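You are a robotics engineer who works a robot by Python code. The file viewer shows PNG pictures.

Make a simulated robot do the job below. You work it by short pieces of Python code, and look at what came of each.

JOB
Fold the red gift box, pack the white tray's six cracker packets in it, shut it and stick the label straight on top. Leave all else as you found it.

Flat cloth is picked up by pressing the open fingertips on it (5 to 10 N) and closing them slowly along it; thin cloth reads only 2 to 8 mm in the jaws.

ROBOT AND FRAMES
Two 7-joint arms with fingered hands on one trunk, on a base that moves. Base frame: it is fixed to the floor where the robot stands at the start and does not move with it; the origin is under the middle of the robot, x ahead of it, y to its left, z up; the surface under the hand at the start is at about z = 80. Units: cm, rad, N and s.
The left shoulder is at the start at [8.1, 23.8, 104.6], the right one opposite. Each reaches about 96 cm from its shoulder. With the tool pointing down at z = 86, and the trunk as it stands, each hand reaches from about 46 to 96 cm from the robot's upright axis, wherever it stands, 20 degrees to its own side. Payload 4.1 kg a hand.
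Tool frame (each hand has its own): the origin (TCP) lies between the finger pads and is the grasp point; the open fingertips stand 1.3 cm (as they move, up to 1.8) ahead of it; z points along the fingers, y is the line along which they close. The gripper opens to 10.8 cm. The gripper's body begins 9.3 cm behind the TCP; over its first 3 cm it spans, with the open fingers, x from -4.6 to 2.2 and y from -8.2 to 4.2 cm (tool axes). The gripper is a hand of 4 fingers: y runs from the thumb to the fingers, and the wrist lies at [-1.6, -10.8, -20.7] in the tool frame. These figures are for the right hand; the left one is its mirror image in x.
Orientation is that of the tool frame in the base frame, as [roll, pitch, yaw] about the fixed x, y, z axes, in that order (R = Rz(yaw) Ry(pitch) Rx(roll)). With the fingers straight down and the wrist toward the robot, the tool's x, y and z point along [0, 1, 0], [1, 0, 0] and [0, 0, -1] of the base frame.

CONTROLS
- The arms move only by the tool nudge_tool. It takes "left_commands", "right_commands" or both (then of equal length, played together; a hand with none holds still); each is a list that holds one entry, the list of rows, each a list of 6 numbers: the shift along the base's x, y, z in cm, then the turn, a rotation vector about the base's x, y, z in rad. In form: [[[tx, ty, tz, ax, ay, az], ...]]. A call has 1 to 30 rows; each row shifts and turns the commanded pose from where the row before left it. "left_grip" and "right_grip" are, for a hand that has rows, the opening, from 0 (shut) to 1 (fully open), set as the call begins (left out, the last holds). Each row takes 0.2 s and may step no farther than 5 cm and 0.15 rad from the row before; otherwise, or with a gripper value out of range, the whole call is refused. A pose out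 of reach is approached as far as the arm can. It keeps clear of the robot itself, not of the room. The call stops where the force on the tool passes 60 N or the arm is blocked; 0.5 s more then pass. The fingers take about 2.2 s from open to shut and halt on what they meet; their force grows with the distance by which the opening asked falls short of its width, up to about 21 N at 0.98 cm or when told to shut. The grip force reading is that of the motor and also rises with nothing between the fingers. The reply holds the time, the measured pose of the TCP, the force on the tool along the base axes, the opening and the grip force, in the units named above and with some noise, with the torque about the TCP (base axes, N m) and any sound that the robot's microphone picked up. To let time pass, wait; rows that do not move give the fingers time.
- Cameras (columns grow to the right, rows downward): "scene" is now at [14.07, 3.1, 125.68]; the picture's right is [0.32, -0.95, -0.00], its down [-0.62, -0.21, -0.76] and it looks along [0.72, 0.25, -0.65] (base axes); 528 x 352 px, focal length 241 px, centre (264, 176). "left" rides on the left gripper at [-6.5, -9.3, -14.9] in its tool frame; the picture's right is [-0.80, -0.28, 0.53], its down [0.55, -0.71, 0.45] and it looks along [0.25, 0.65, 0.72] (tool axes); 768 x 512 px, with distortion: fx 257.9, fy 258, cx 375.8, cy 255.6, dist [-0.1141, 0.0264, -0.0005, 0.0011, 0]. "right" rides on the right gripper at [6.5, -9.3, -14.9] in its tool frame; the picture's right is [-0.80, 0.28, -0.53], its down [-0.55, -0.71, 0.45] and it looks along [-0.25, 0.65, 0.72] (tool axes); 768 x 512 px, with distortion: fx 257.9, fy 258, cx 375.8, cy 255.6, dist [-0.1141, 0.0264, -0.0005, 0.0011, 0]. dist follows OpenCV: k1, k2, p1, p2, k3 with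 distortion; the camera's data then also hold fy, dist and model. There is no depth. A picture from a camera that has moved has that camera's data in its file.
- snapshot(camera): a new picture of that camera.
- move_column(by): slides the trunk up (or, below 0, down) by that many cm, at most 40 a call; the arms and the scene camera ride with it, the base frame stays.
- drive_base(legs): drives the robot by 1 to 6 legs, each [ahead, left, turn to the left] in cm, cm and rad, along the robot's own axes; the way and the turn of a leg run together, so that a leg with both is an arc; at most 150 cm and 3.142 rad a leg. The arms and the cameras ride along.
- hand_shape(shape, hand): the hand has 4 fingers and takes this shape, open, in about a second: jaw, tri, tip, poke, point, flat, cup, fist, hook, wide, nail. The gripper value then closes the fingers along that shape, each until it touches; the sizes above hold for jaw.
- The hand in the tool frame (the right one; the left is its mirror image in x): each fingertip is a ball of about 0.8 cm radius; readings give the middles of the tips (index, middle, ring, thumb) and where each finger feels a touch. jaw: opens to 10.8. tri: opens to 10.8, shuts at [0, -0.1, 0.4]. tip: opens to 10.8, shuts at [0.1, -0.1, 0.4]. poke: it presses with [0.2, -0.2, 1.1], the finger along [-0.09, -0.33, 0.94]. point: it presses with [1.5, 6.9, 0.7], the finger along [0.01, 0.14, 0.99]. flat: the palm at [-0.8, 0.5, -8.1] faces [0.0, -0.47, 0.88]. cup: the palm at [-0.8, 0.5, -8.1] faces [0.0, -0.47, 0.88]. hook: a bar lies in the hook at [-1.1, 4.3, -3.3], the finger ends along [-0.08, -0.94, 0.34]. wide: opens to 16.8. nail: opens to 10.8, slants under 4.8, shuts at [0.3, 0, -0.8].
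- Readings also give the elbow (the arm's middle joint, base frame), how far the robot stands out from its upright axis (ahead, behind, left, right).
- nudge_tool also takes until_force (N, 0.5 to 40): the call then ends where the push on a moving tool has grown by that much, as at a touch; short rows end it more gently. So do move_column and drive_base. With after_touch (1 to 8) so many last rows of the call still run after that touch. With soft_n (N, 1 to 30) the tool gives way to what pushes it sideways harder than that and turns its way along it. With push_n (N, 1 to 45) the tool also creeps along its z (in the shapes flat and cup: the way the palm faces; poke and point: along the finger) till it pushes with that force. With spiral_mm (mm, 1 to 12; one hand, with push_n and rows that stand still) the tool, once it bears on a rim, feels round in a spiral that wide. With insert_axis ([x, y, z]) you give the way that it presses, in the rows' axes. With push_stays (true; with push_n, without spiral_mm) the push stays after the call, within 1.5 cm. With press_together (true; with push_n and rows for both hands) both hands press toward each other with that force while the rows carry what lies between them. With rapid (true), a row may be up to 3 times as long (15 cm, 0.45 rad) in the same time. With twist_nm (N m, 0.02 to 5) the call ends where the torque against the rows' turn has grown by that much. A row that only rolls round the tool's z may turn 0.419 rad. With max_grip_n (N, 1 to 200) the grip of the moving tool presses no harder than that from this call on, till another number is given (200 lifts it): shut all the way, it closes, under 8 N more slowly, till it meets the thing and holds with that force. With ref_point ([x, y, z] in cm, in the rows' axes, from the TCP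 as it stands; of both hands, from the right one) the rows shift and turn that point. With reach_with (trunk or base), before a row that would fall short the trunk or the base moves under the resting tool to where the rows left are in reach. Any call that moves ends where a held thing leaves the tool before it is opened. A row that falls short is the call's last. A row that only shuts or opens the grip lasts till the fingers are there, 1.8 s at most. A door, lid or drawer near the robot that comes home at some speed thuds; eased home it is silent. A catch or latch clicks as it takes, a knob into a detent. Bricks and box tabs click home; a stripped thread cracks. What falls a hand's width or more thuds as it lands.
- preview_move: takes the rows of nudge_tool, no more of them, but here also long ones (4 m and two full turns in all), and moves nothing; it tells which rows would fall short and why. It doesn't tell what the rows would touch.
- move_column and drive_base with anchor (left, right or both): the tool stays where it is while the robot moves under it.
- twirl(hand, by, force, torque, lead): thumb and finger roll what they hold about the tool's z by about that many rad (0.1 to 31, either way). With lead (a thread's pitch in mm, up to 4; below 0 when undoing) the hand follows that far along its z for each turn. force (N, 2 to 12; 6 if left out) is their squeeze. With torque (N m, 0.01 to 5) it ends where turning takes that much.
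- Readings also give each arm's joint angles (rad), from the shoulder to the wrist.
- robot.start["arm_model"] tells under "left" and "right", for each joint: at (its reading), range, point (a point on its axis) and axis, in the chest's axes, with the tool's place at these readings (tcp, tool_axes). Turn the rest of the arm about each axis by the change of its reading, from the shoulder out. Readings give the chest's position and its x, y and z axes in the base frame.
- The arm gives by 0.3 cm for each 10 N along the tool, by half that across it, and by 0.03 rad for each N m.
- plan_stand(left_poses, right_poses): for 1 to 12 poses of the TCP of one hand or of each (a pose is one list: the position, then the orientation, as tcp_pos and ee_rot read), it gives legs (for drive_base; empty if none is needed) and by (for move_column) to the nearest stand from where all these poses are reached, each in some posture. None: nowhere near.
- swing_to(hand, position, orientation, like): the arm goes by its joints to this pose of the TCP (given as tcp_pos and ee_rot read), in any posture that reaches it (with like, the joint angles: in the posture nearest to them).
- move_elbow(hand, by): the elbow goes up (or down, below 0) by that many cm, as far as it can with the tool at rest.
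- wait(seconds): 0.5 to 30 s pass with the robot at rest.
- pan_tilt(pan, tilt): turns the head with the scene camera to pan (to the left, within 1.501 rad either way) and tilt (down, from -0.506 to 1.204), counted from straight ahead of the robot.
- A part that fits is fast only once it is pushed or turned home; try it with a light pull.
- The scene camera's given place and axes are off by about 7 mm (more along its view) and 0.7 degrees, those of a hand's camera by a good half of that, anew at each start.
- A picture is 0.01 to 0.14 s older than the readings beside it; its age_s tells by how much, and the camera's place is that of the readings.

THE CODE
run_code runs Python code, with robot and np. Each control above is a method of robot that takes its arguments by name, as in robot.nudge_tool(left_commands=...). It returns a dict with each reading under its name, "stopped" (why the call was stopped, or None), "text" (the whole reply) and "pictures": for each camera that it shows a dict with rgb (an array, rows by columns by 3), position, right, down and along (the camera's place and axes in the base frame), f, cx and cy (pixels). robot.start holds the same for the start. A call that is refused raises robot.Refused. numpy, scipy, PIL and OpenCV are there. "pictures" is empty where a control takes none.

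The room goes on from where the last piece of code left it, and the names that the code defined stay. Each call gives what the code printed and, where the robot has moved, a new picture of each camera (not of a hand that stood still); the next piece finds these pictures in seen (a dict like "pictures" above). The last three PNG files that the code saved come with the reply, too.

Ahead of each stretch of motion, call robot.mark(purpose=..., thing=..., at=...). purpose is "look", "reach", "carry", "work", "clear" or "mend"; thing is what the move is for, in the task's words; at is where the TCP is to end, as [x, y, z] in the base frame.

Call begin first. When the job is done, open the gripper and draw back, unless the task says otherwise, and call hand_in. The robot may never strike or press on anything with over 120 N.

Request:
begin()

```text
The code runs in /workdir/runs/start0.
time: 0.0
left_tcp_pos: [54.23, 40.28, 97.08]
left_ee_rot: [-3.138, 0.0, 1.57]
left_ft_force: [-0.8, 0.5, -1.3]
left_wrist_torque: [0.0, -0.01, 0.0]
left_opening: 10.77
left_finger_force: 0.0
left_shape: jaw
left_fingertips: [[-0.88, 6.1, 0.46], [1.06, 6.22, 0.45], [2.83, 6.18, -0.01], [0.7, -6.11, 0.24]]
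left_joint angles: [0.515, 1.293, 0.012, 2.293, 1.223, -1.684, 0.824]
left_elbow: [21.24, 59.21, 98.31]
right_tcp_pos: [61.69, -5.54, 100.93]
right_ee_rot: [-3.139, 0.001, 1.57]
right_ft_force: [-0.3, 0.2, 0.2]
right_wrist_torque: [-0.02, 0.01, -0.01]
right_opening: 10.79
right_finger_force: 0.0
right_shape: jaw
right_fingertips: [[0.91, 6.09, 0.43], [-1.03, 6.19, 0.42], [-2.78, 6.18, -0.05], [-0.64, -6.18, 0.17]]
right_joint angles: [1.653, 0.859, -1.047, 1.719, -1.908, 1.604, -1.967]
right_elbow: [42.42, -39.03, 115.99]
trunk travel left (down, up): [-55.0, 39.0]
robot x, y, heading: [0.0, -0.32, -0.006]
stands out: [69.8, 28.9, 67.8, 46.2]
chest position: [0.36, 0.18, 104.43]
chest axes: [[1.0, 0.0, -0.0039], [0.0, 1.0, -0.0013], [0.0039, 0.0013, 1.0]]
head pan, tilt: [0.33, 0.709]
at 0 s; pictures: scene, right, left
```

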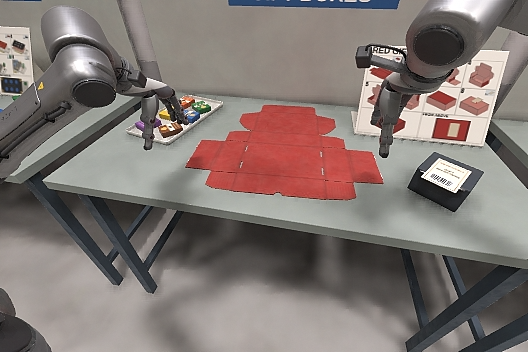

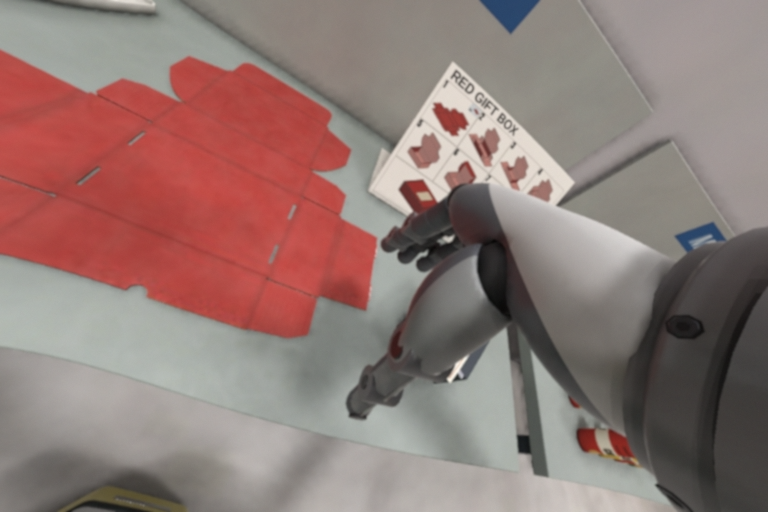

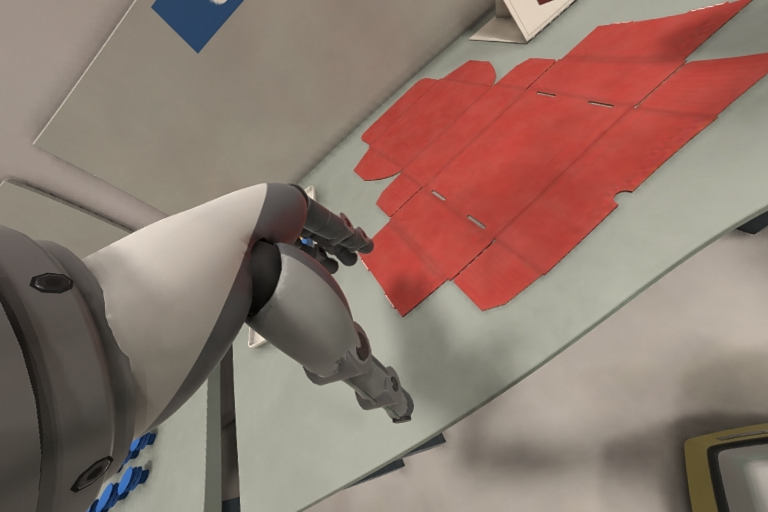

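```python
import cv2, os, json
from PIL import Image
print(robot.start.keys())
P=robot.start['pictures']
for k,v in P.items():
    print(k,{a:(b if a!='rgb' else b.shape) for a,b in v.items()})
def crop(pic,x0,y0,x1,y1,s,name):
    im=pic['rgb'] if isinstance(pic,dict) else pic
    c=cv2.resize(im[y0:y1,x0:x1],None,fx=s,fy=s,interpolation=cv2.INTER_CUBIC)
    Image.fromarray(c).save(name)
crop(P['scene'],340,30,510,220,6,'a.png')
crop(P['right'],360,50,590,230,5,'b.png')
crop(P['scene'],110,80,400,210,4,'c.png')
print(json.dumps(robot.start['arm_model'],default=str))
print([m for m in dir(robot) if not m.startswith('_')])
```

```text
dict_keys(['stopped', 'text', 'time', 'left_tcp_pos', 'left_ee_rot', 'left_ft_force', 'left_wrist_torque', 'left_opening', 'left_finger_force', 'left_shape', 'left_fingertips', 'left_joint angles', 'left_elbow', 'right_tcp_pos', 'right_ee_rot', 'right_ft_force', 'right_wrist_torque', 'right_opening', 'right_finger_force', 'right_shape', 'right_fingertips', 'right_joint angles', 'right_elbow', 'trunk travel left (down, up)', 'robot x, y, heading', 'stands out', 'chest position', 'chest axes', 'head pan, tilt', 'pictures', 'arm_model'])
scene {'position': array([ 14.07,   3.1 , 125.68]), 'right': array([ 3.247e-01, -9.458e-01, -1.000e-04]), 'down': array([-0.6191, -0.2125, -0.7561]), 'along': array([ 0.7151,  0.2455, -0.6545]), 'f': 241.4, 'cx': 264.0, 'cy': 176.0, 'age_s': 0.023, 'rgb': (352, 528, 3)}
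right {'position': array([ 52.18,   1.02, 115.97]), 'right': array([ 0.2829, -0.7963,  0.5346]), 'down': array([-0.7057, -0.5503, -0.4463]), 'along': array([ 0.6497, -0.251 , -0.7176]), 'f': 257.9, 'cx': 375.8, 'cy': 255.6, 'fy': 258.0, 'dist': array([-0.1141,  0.0264, -0.0005,  0.0011,  0.    ]), 'model': 'radial', 'age_s': 0.043, 'rgb': (512, 768, 3)}
left {'position': array([ 44.81,  33.73, 111.95]), 'right': array([-0.2838, -0.7981, -0.5315]), 'down': array([-0.7067,  0.5487, -0.4467]), 'along': array([ 0.6482,  0.2488, -0.7197]), 'f': 257.9, 'cx': 375.8, 'cy': 255.6, 'fy': 258.0, 'dist': array([-0.1141,  0.0264, -0.0005,  0.0011,  0.    ]), 'model': 'radial', 'age_s': 0.03, 'rgb': (512, 768, 3)}
{"left": {"at": [0.51452, 1.29242, 0.01222, 2.29371, 1.2233, -1.68372, 0.82327], "range": [[-1.15192, 2.96706], [-0.40143, 2.56563], [-2.56563, 2.56563], [0.03491, 2.51327], [-2.86234, 2.86234], [-2.00713, 2.00713], [-3.00197, 3.00197]], "point": [[6.6, 16.43, 0.08], [7.67, 23.71, 0.36], [10.76, 34.52, -1.99], [20.72, 59.29, -5.96], [28.11, 53.51, -0.17], [42.44, 41.57, 13.92], [45.78, 41.58, 9.55]], "axis": [[0.0011, -0.955, -0.2967], [0.8687, -0.146, 0.4733], [-0.2698, -0.9409, 0.2049], [0.426, -0.3075, -0.8509], [-0.469, 0.7292, -0.4983], [-0.5824, -0.6795, -0.4462], [-0.6068, -0.0018, 0.7948]], "slides": [false, false, false, false, false, false, false], "tcp": [53.39, 39.99, -6.71], "tool_axes": [[-0.0008, 1.0, 0.0017], [1.0, 0.0008, 0.0063], [0.0063, 0.0017, -1.0]]}, "right": {"at": [1.65352, 0.85957, -1.04667, 1.7195, -1.90799, 1.60413, -1.96664], "range": [[-1.15192, 2.96706], [-0.40143, 2.56563], [-2.56563, 2.56563], [0.03491, 2.51327], [-2.86234, 2.86234], [-2.00713, 2.00713], [-3.00197, 3.00197]], "point": [[6.6, -16.7, 0.03], [8.75, -23.36, 2.28], [18.45, -28.95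, 4.88], [42.37, -39.29, 11.89], [48.22, -30.66, 15.51], [49.85, -7.45, 17.73], [53.19, -7.45, 13.36]], "axis": [[-0.0011, -0.9557, 0.2943], [0.0863, -0.2933, -0.9521], [0.8437, -0.4867, 0.2264], [-0.3398, -0.1579, 0.9271], [0.2858, 0.9218, 0.2618], [-0.7331, 0.3863, -0.5597], [0.6072, 0.0012, -0.7945]], "slides": [false, false, false, false, false, false, false], "tcp": [60.82, -5.8, -2.89], "tool_axes": [[-0.0001, 1.0, 0.0015], [1.0, 0.0001, 0.0068], [0.0068, 0.0015, -1.0]]}}
['Refused', 'start']
at 0 s; pictures: a.png, b.png, c.png
```

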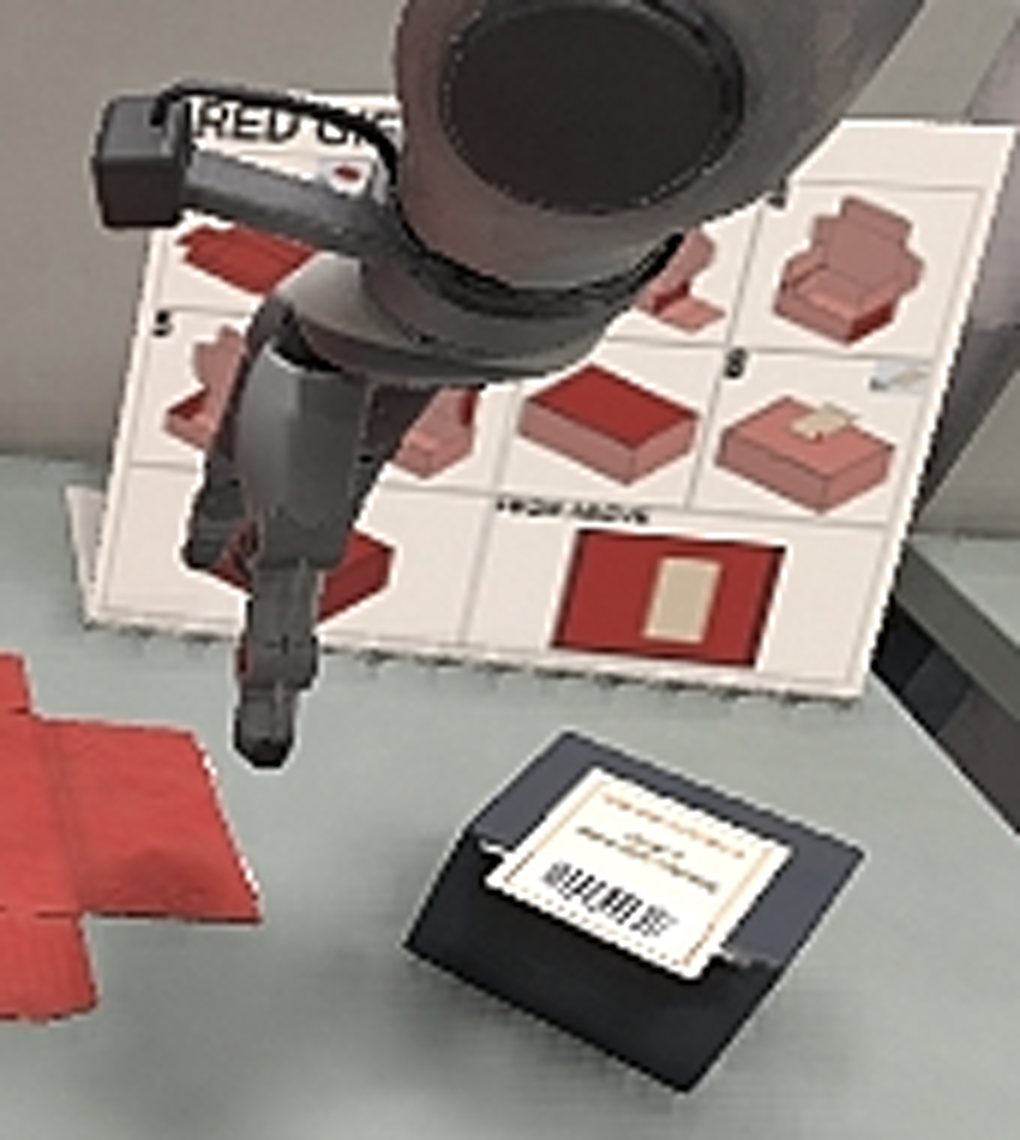

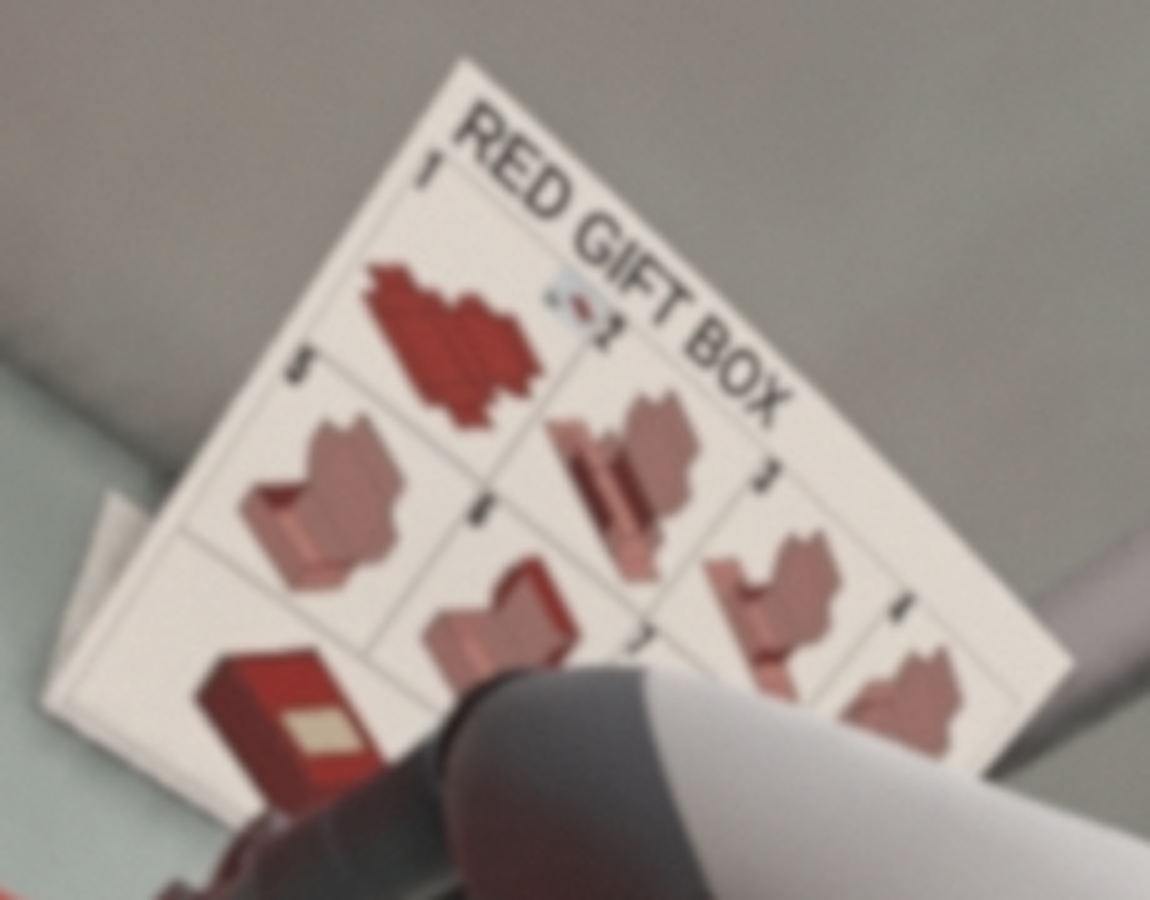

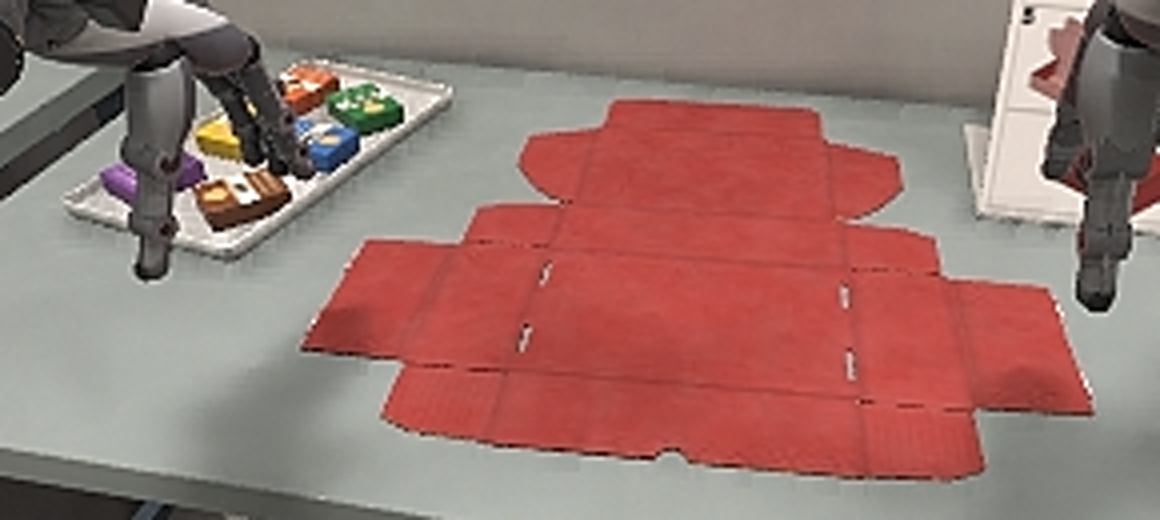

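```python
from scipy.spatial.transform import Rotation as Rot
def proj(pic,pts):
    pts=np.asarray(pts,float); d=pts-np.asarray(pic['position'])
    X=d@np.asarray(pic['right']);Y=d@np.asarray(pic['down']);Z=d@np.asarray(pic['along'])
    x=X/Z;y=Y/Z
    if 'dist' in pic:
        k1,k2,p1,p2,k3=pic['dist']; r2=x*x+y*y; rad=1+k1*r2+k2*r2*r2+k3*r2**3
        x,y=x*rad+2*p1*x*y+p2*(r2+2*x*x), y*rad+p1*(r2+2*y*y)+2*p2*x*y
    u=pic['cx']+pic['f']*x; v=pic['cy']+pic.get('fy',pic['f'])*y
    u=np.where(Z>0,u,-1e4)
    return np.stack([u,v],-1)
def ray(pic,uv):
    u,v=uv
    xd=(u-pic['cx'])/pic['f']; yd=(v-pic['cy'])/pic.get('fy',pic['f'])
    x,y=xd,yd
    if 'dist' in pic:
        k1,k2,p1,p2,k3=pic['dist']
        for i in range(100):
            r2=x*x+y*y; rad=1+k1*r2+k2*r2*r2+k3*r2**3
            x=(xd-2*p1*x*y-p2*(r2+2*x*x))/rad; y=(yd-p1*(r2+2*y*y)-2*p2*x*y)/rad
    d=x*np.asarray(pic['right'])+y*np.asarray(pic['down'])+np.asarray(pic['along'])
    return d/np.linalg.norm(d)
def hit(pic,uv,z=80.):
    d=ray(pic,uv);p=np.asarray(pic['position']);return p+d*(z-p[2])/d[2]
def tri(obs):
    A=np.zeros((3,3));b=np.zeros(3)
    for pic,uv in obs:
        d=ray(pic,uv);M=np.eye(3)-np.outer(d,d);A+=M;b+=M@np.asarray(pic['position'])
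    p=np.linalg.solve(A,b)
    return p,[np.round(proj(pic,p)-uv,1) for pic,uv in obs]
def topview(pic,x0,x1,y0,y1,z=80.,s=15,name=None,grid=5):
    # up = +x, left = +y
    H=int((x1-x0)*s);W=int((y1-y0)*s)
    xs=x1-(np.arange(H)+.5)/s; ys=y1-(np.arange(W)+.5)/s
    pts=np.stack([np.repeat(xs[:,None],W,1),np.repeat(ys[None],H,0),np.full((H,W),z)],-1)
    uv=proj(pic,pts).astype(np.float32)
    im=cv2.remap(pic['rgb'],uv[...,0]-0.5*0,uv[...,1]-0.5*0,cv2.INTER_CUBIC)
    im=np.ascontiguousarray(im)
    if grid:
        ov=im.copy()
        for x in np.arange(np.ceil(x0/grid)*grid,x1,grid):
            r=int((x1-x)*s);cv2.line(ov,(0,r),(W,r),(0,0,255),1);cv2.putText(im,'%g'%x,(0,r-2),0,.45,(0,0,0),1);cv2.putText(ov,'%g'%x,(0,r-2),0,.45,(0,0,0),1)
        for y in np.arange(np.ceil(y0/grid)*grid,y1,grid):
            c=int((y1-y)*s);cv2.line(ov,(c,0),(c,H),(0,0,255),1);cv2.putText(im,'%g'%y,(c+2,12),0,.45,(0,0,0),1);cv2.putText(ov,'%g'%y,(c+2,12),0,.45,(0,0,0),1)
        im=cv2.addWeighted(im,.75,ov,.25,0)
    if name: Image.fromarray(im).save(name)
    return im
topview(P['scene'],35,105,-30,70,name='a.png',s=13)
topview(P['right'],35,105,-30,70,name='b.png',s=13)
topview(P['left'],35,105,-30,70,name='c.png',s=13)
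```

```text
at 0 s; pictures: a.png, b.png, c.png
```

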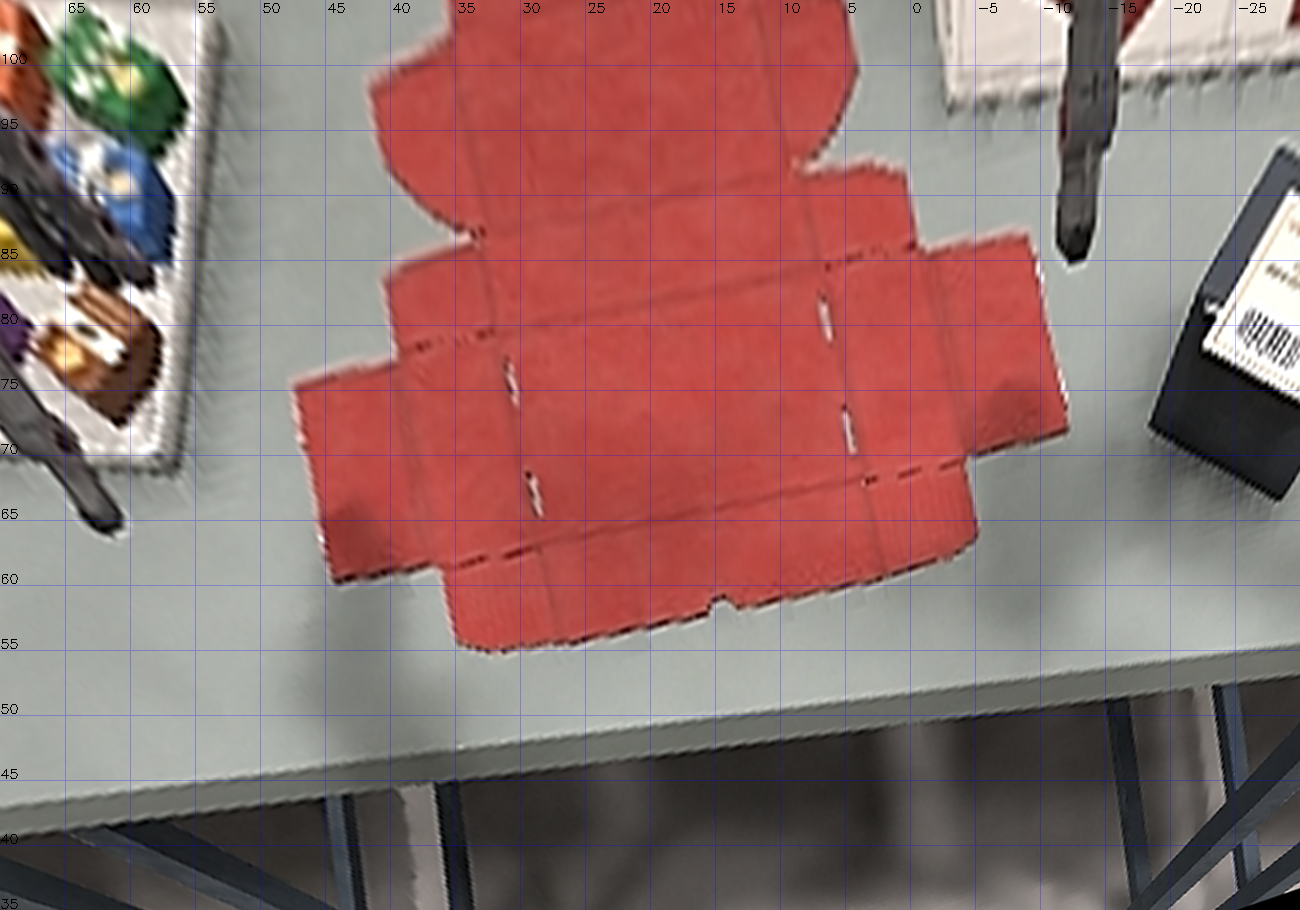

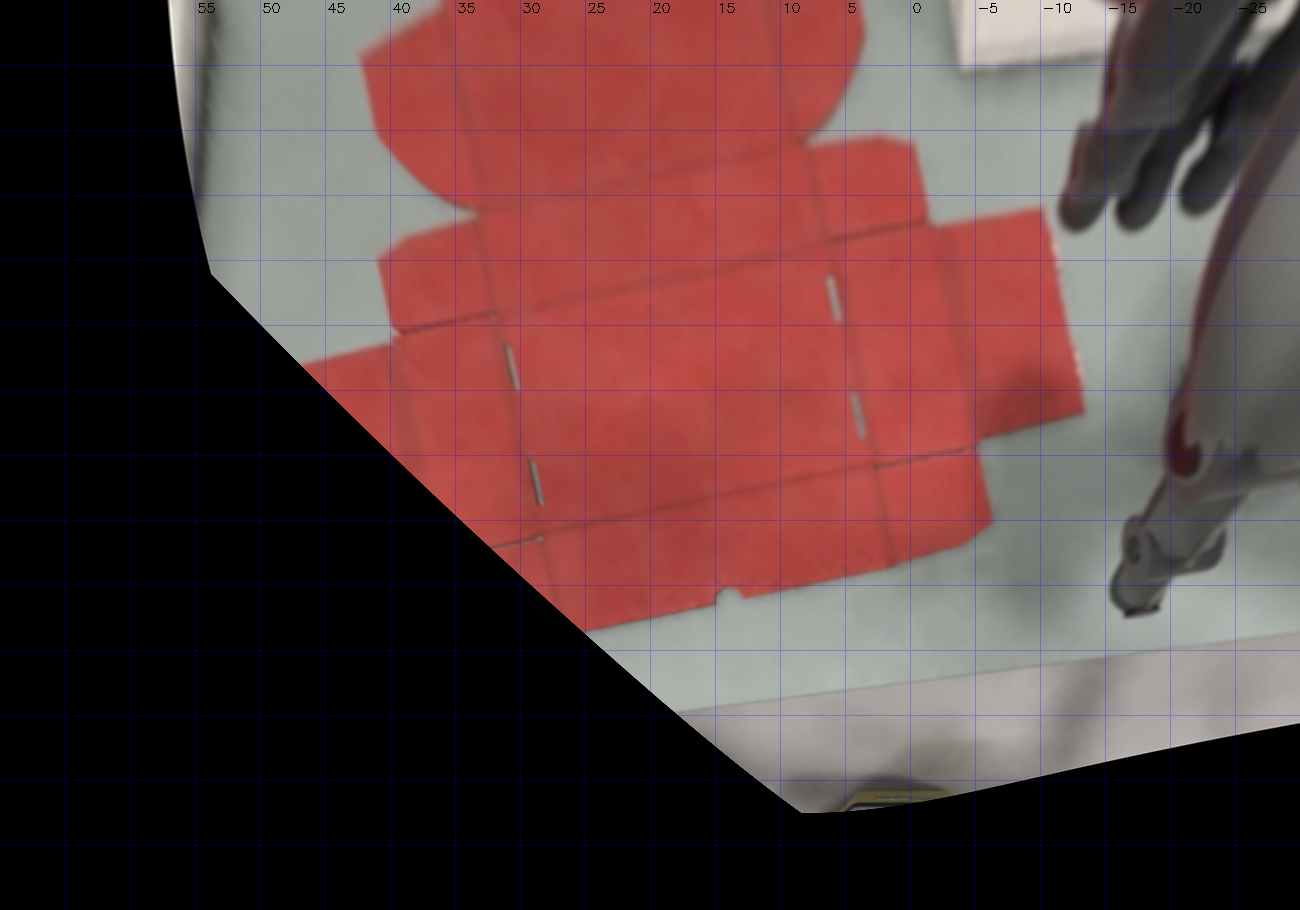

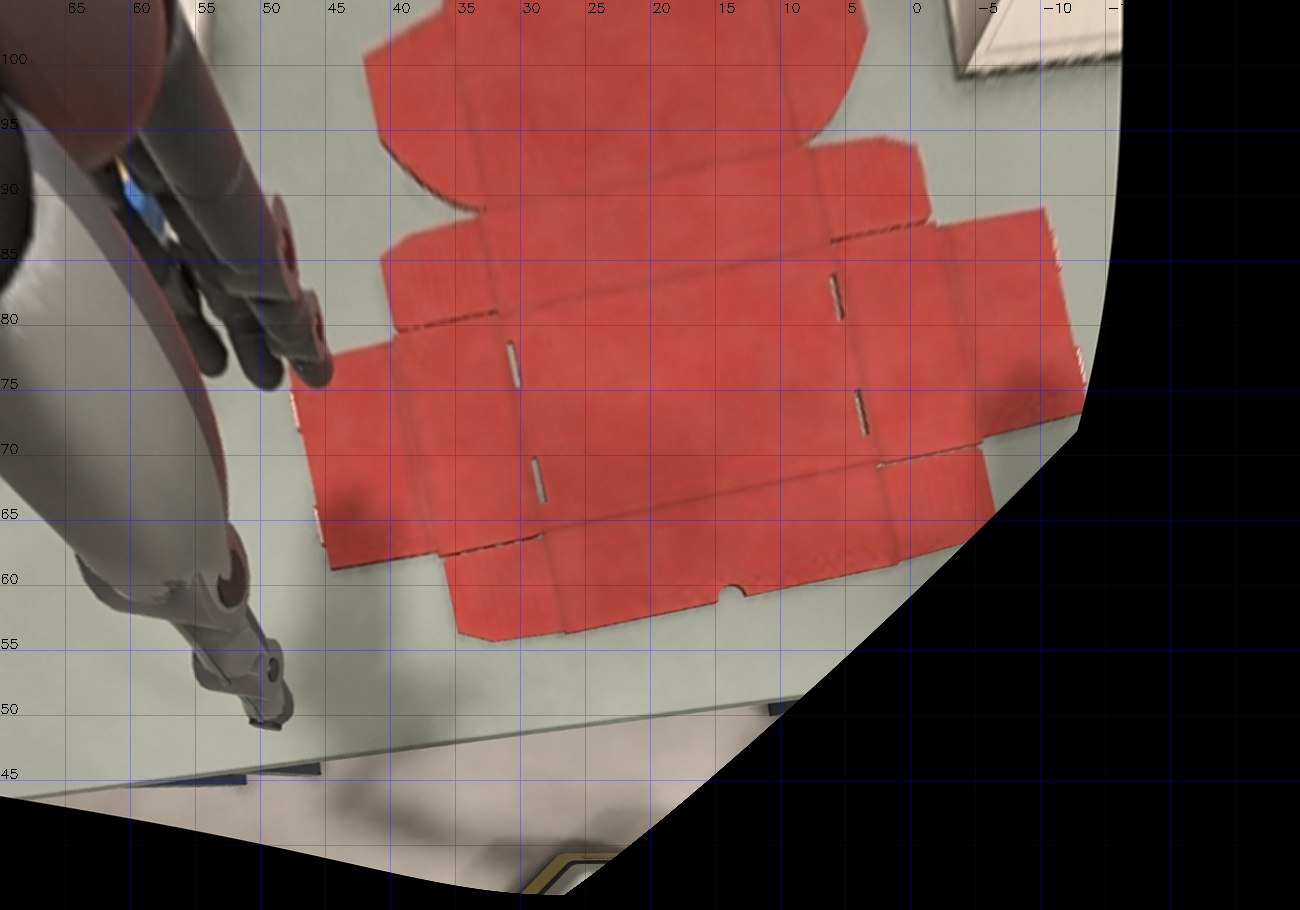

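```python
class Fr:
    def __init__(s,c,a,z=80.):
        s.c=np.array([c[0],c[1],z]);s.a=a;s.R=Rot.from_euler('z',a).as_matrix()
    def w(s,p): return np.asarray(p,float)@s.R.T+s.c
    def b(s,p): return (np.asarray(p,float)-s.c)@s.R
B=Fr((75.05,17.2),np.radians(12.1))
def planeview(pic,F,x0,x1,y0,y1,z=0.,s=15,name=None,grid=5):
    H=int((x1-x0)*s);W=int((y1-y0)*s)
    xs=x1-(np.arange(H)+.5)/s; ys=y1-(np.arange(W)+.5)/s
    pts=np.stack([np.repeat(xs[:,None],W,1),np.repeat(ys[None],H,0),np.full((H,W),z)],-1)
    uv=proj(pic,F.w(pts)).astype(np.float32)
    im=np.ascontiguousarray(cv2.remap(pic['rgb'],uv[...,0],uv[...,1],cv2.INTER_CUBIC))
    if grid:
        ov=im.copy()
        for x in np.arange(np.ceil(x0/grid)*grid,x1,grid):
            r=int((x1-x)*s);cv2.line(ov,(0,r),(W,r),(0,0,255),1)
            for I in (im,ov): cv2.putText(I,'%g'%x,(0,r-2),0,.45,(0,0,0),1)
        for y in np.arange(np.ceil(y0/grid)*grid,y1,grid):
            c=int((y1-y)*s);cv2.line(ov,(c,0),(c,H),(0,0,255),1)
            for I in (im,ov): cv2.putText(I,'%g'%y,(c+2,12),0,.45,(0,0,0),1)
        im=cv2.addWeighted(im,.75,ov,.25,0)
    if name: Image.fromarray(im).save(name)
    return im
planeview(P['left'],B,-20,48,-33,33,s=20,name='a.png',z=0.1)
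planeview(P['right'],B,-20,48,-33,33,s=20,name='b.png',z=0.1)
planeview(P['scene'],B,-30,60,-60,65,s=11,name='c.png',z=0.1)
```

```text
at 0 s; pictures: a.png, b.png, c.png
```

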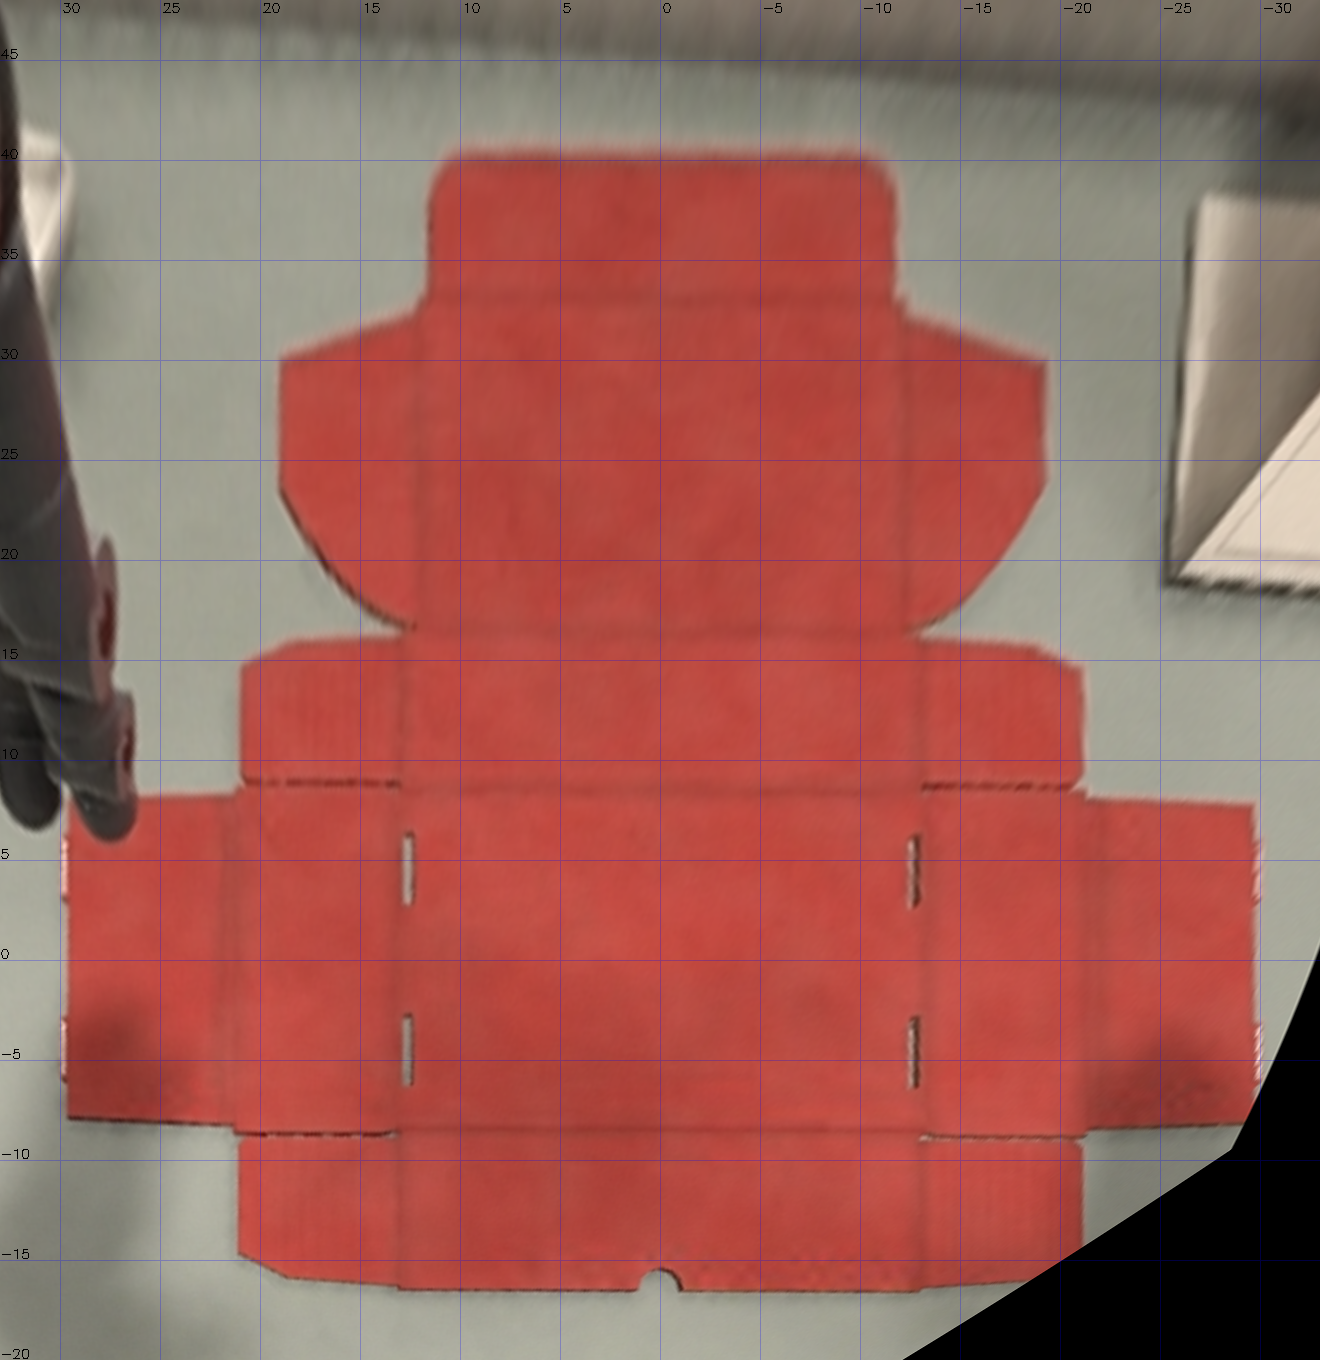

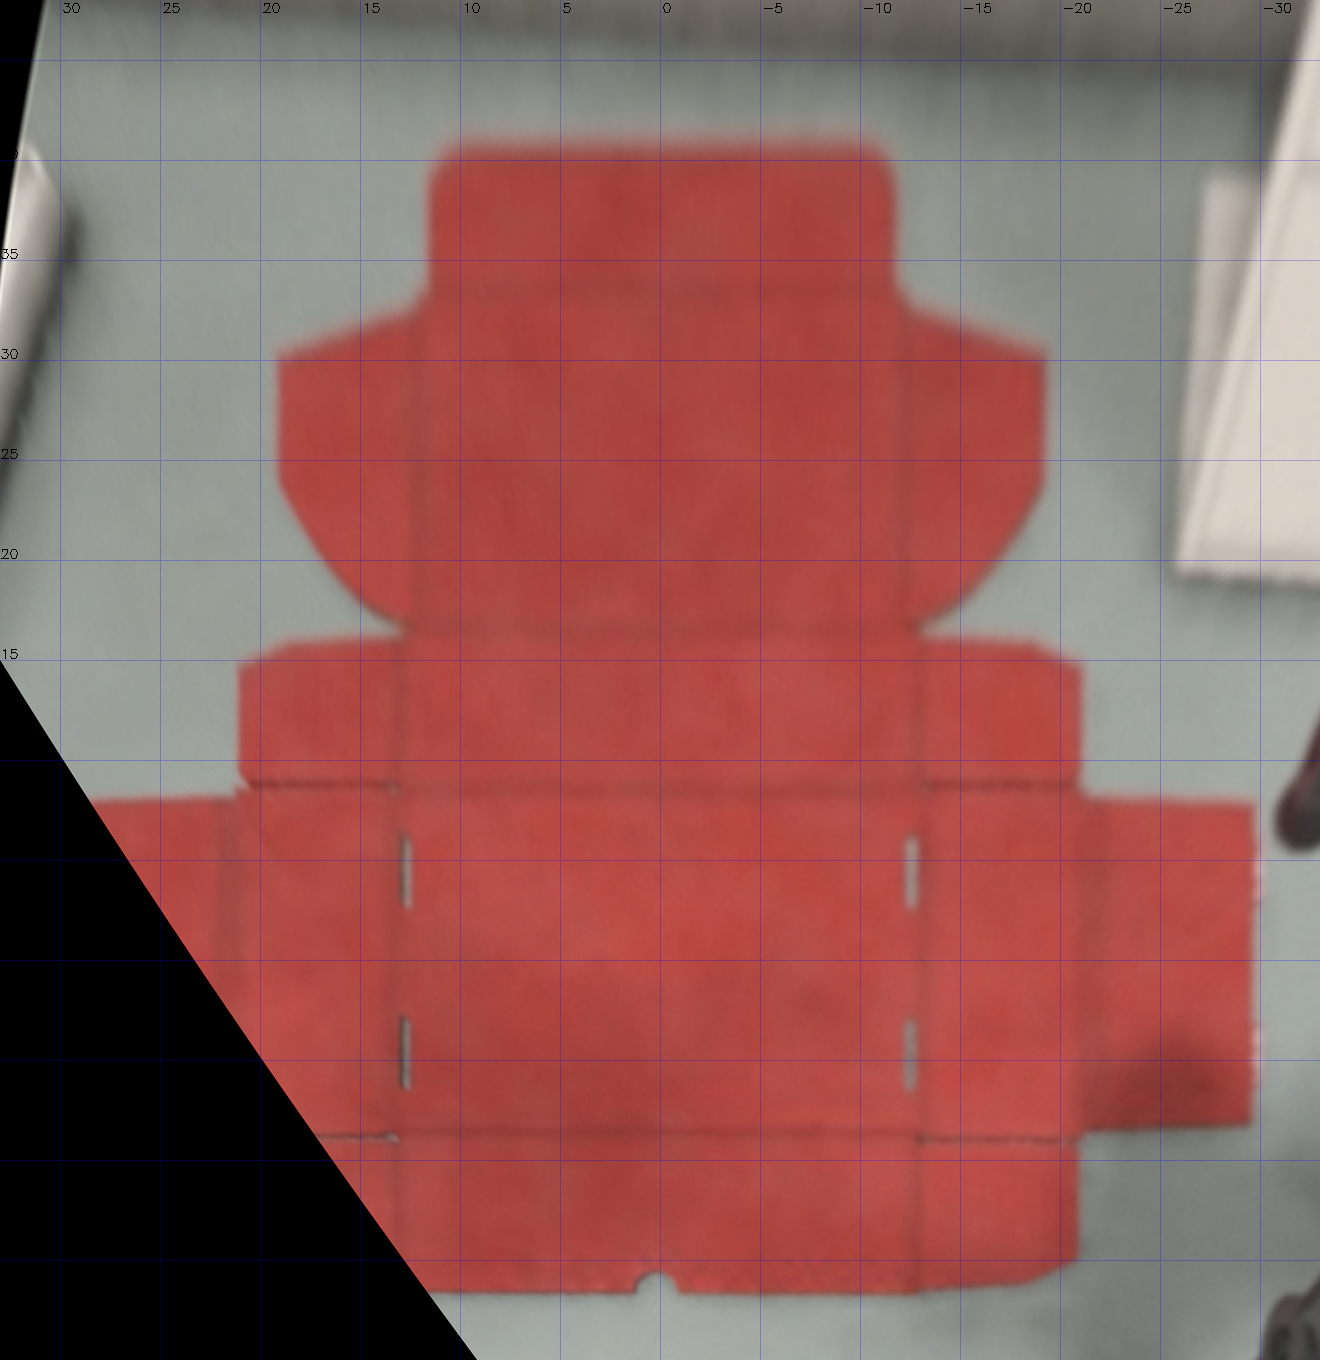

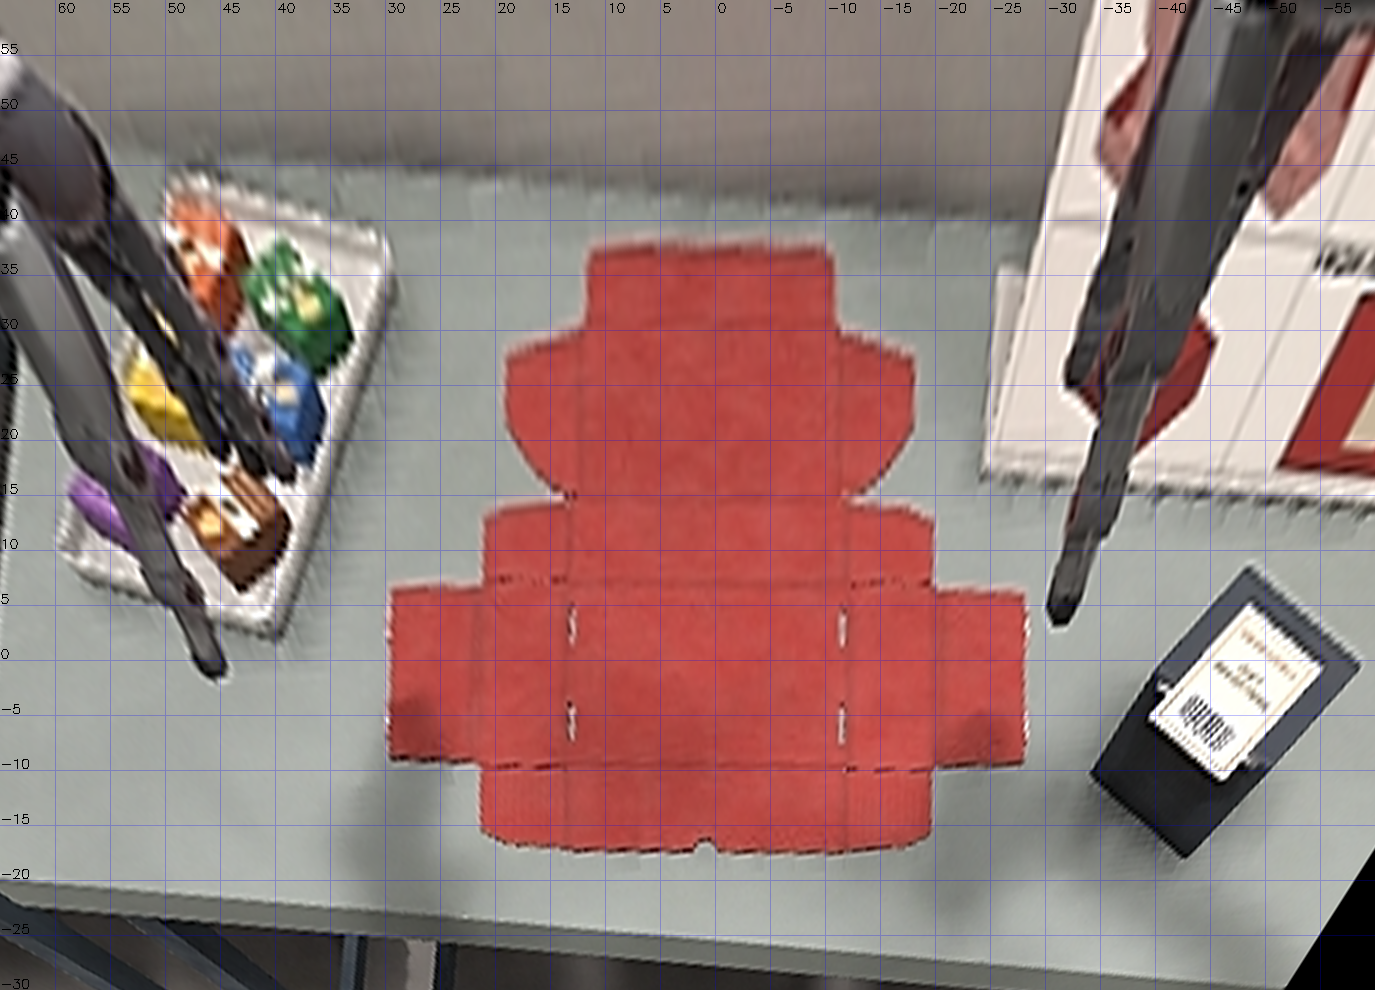

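```python
from scipy.optimize import least_squares
AM=robot.start['arm_model']
def rv(v): return Rot.from_rotvec(v).as_matrix()
def fk(side,q,allp=False):
    m=AM[side];R=np.eye(3);t=np.zeros(3);pts=[]
    for i in range(7):
        a=np.array(m['axis'][i]);a=a/np.linalg.norm(a);p=np.array(m['point'][i])
        pts.append(R@p+t)
        Ri=rv(a*(q[i]-m['at'][i])); ti=p-Ri@p
        t=R@ti+t;R=R@Ri
    T=np.array(m['tool_axes']).T
    if allp: return R@np.array(m['tcp'])+t,R@T,np.array(pts)
    return R@np.array(m['tcp'])+t,R@T
def ik(side,p,R,q0,w=0.02):
    rg=np.array(AM[side]['range']);q0=np.clip(q0,rg[:,0]+.031,rg[:,1]-.031)
    def f(q):
        pp,RR=fk(side,q)
        return np.r_[(pp-p),20*Rot.from_matrix(RR@R.T).as_rotvec(),w*(q-q0)]
    s=least_squares(f,q0,bounds=(rg[:,0]+.03,rg[:,1]-.03),max_nfev=60)
    return s.x,np.linalg.norm(s.fun[:6])
R0=np.array([[0,1,0],[1,0,0],[0,0,-1.]]).T
def ori(yaw=0,pitch=0,roll=0):
    # in box frame. yaw about z (deg); pitch>0: fingers point ahead (wrist lower); roll about the tool-y heading, >0: fingers point left
    return Rot.from_euler('z',yaw,degrees=True).as_matrix()@Rot.from_euler('x',roll,degrees=True).as_matrix()@Rot.from_euler('y',-pitch,degrees=True).as_matrix()@R0
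tests=[('right',(-17,-5,0),ori(0,10)),('right',(-4,-5,7),ori(0,0)),('left',(3,7,1),ori(-45)),('right',(0,-30,0),ori(90,10)),('right',(0,-8,16),ori(90,0)),('right',(0,-13,2),ori(90,0)),
('right',(13,-21,0),ori(90,10)),('right',(26,-19,0),ori(90,10)),('left',(0,30,0),ori(-90,10)),('left',(0,13,2),ori(-90,0)),('right',(8,-5,30),ori(0,0)),('right',(-9,-18,5),ori(0,0)),('right',(-4,-13,5),ori(-90,0)),('right',(9,-18,5),ori(0,0))]
for D in (77,68,62,56):
  for cz in (104.4,115):
    out=[]
    for side,p,R in tests:
        q,e=ik(side,np.array([p[0]+D,p[1],p[2]+80-cz]),R,np.array(AM[side]['at']))
        out.append(round(e,1))
    print(D,cz,out)
crop(P['left'],280,170,440,440,4,'a.png');crop(P['right'],330,170,520,440,4,'b.png')
```

```text
77 104.4 [np.float64(0.0), np.float64(0.0), np.float64(0.0), np.float64(1.0), np.float64(0.0), np.float64(0.0), np.float64(8.1), np.float64(16.7), np.float64(0.4), np.float64(0.0), np.float64(0.0), np.float64(0.0), np.float64(0.0), np.float64(0.0)]
77 115 [np.float64(0.0), np.float64(0.0), np.float64(0.0), np.float64(2.2), np.float64(0.0), np.float64(0.0), np.float64(9.2), np.float64(17.9), np.float64(1.6), np.float64(0.0), np.float64(0.0), np.float64(0.0), np.float64(0.0), np.float64(0.0)]
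68 104.4 [np.float64(0.0), np.float64(0.0), np.float64(0.0), np.float64(0.0), np.float64(0.0), np.float64(0.0), np.float64(2.3), np.float64(10.5), np.float64(0.0), np.float64(0.0), np.float64(0.0), np.float64(0.0), np.float64(0.0), np.float64(0.0)]
68 115 [np.float64(0.0), np.float64(0.0), np.float64(0.0), np.float64(0.0), np.float64(0.0), np.float64(0.0), np.float64(3.4), np.float64(11.7), np.float64(0.0), np.float64(0.0), np.float64(0.0), np.float64(0.0), np.float64(0.0), np.float64(0.0)]
62 104.4 [np.float64(0.0), np.float64(0.0), np.float64(0.0), np.float64(0.0), np.float64(0.0), np.float64(0.0), np.float64(0.0), np.float64(6.6), np.float64(0.0), np.float64(0.0), np.float64(0.0), np.float64(0.0), np.float64(0.0), np.float64(0.0)]
62 115 [np.float64(0.0), np.float64(0.0), np.float64(0.0), np.float64(0.0), np.float64(0.0), np.float64(0.0), np.float64(0.0), np.float64(7.7), np.float64(0.0), np.float64(0.0), np.float64(0.0), np.float64(0.0), np.float64(0.0), np.float64(0.0)]
56 104.4 [np.float64(0.0), np.float64(0.0), np.float64(0.0), np.float64(1.2), np.float64(0.0), np.float64(0.0), np.float64(0.0), np.float64(2.7), np.float64(0.0), np.float64(0.0), np.float64(0.0), np.float64(0.0), np.float64(0.0), np.float64(0.0)]
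56 115 [np.float64(0.0), np.float64(0.0), np.float64(0.0), np.float64(0.0), np.float64(0.0), np.float64(0.0), np.float64(0.0), np.float64(3.9), np.float64(0.0), np.float64(0.0), np.float64(0.0), np.float64(0.0), np.float64(0.0), np.float64(0.0)]
at 0 s; pictures: a.png, b.png
```

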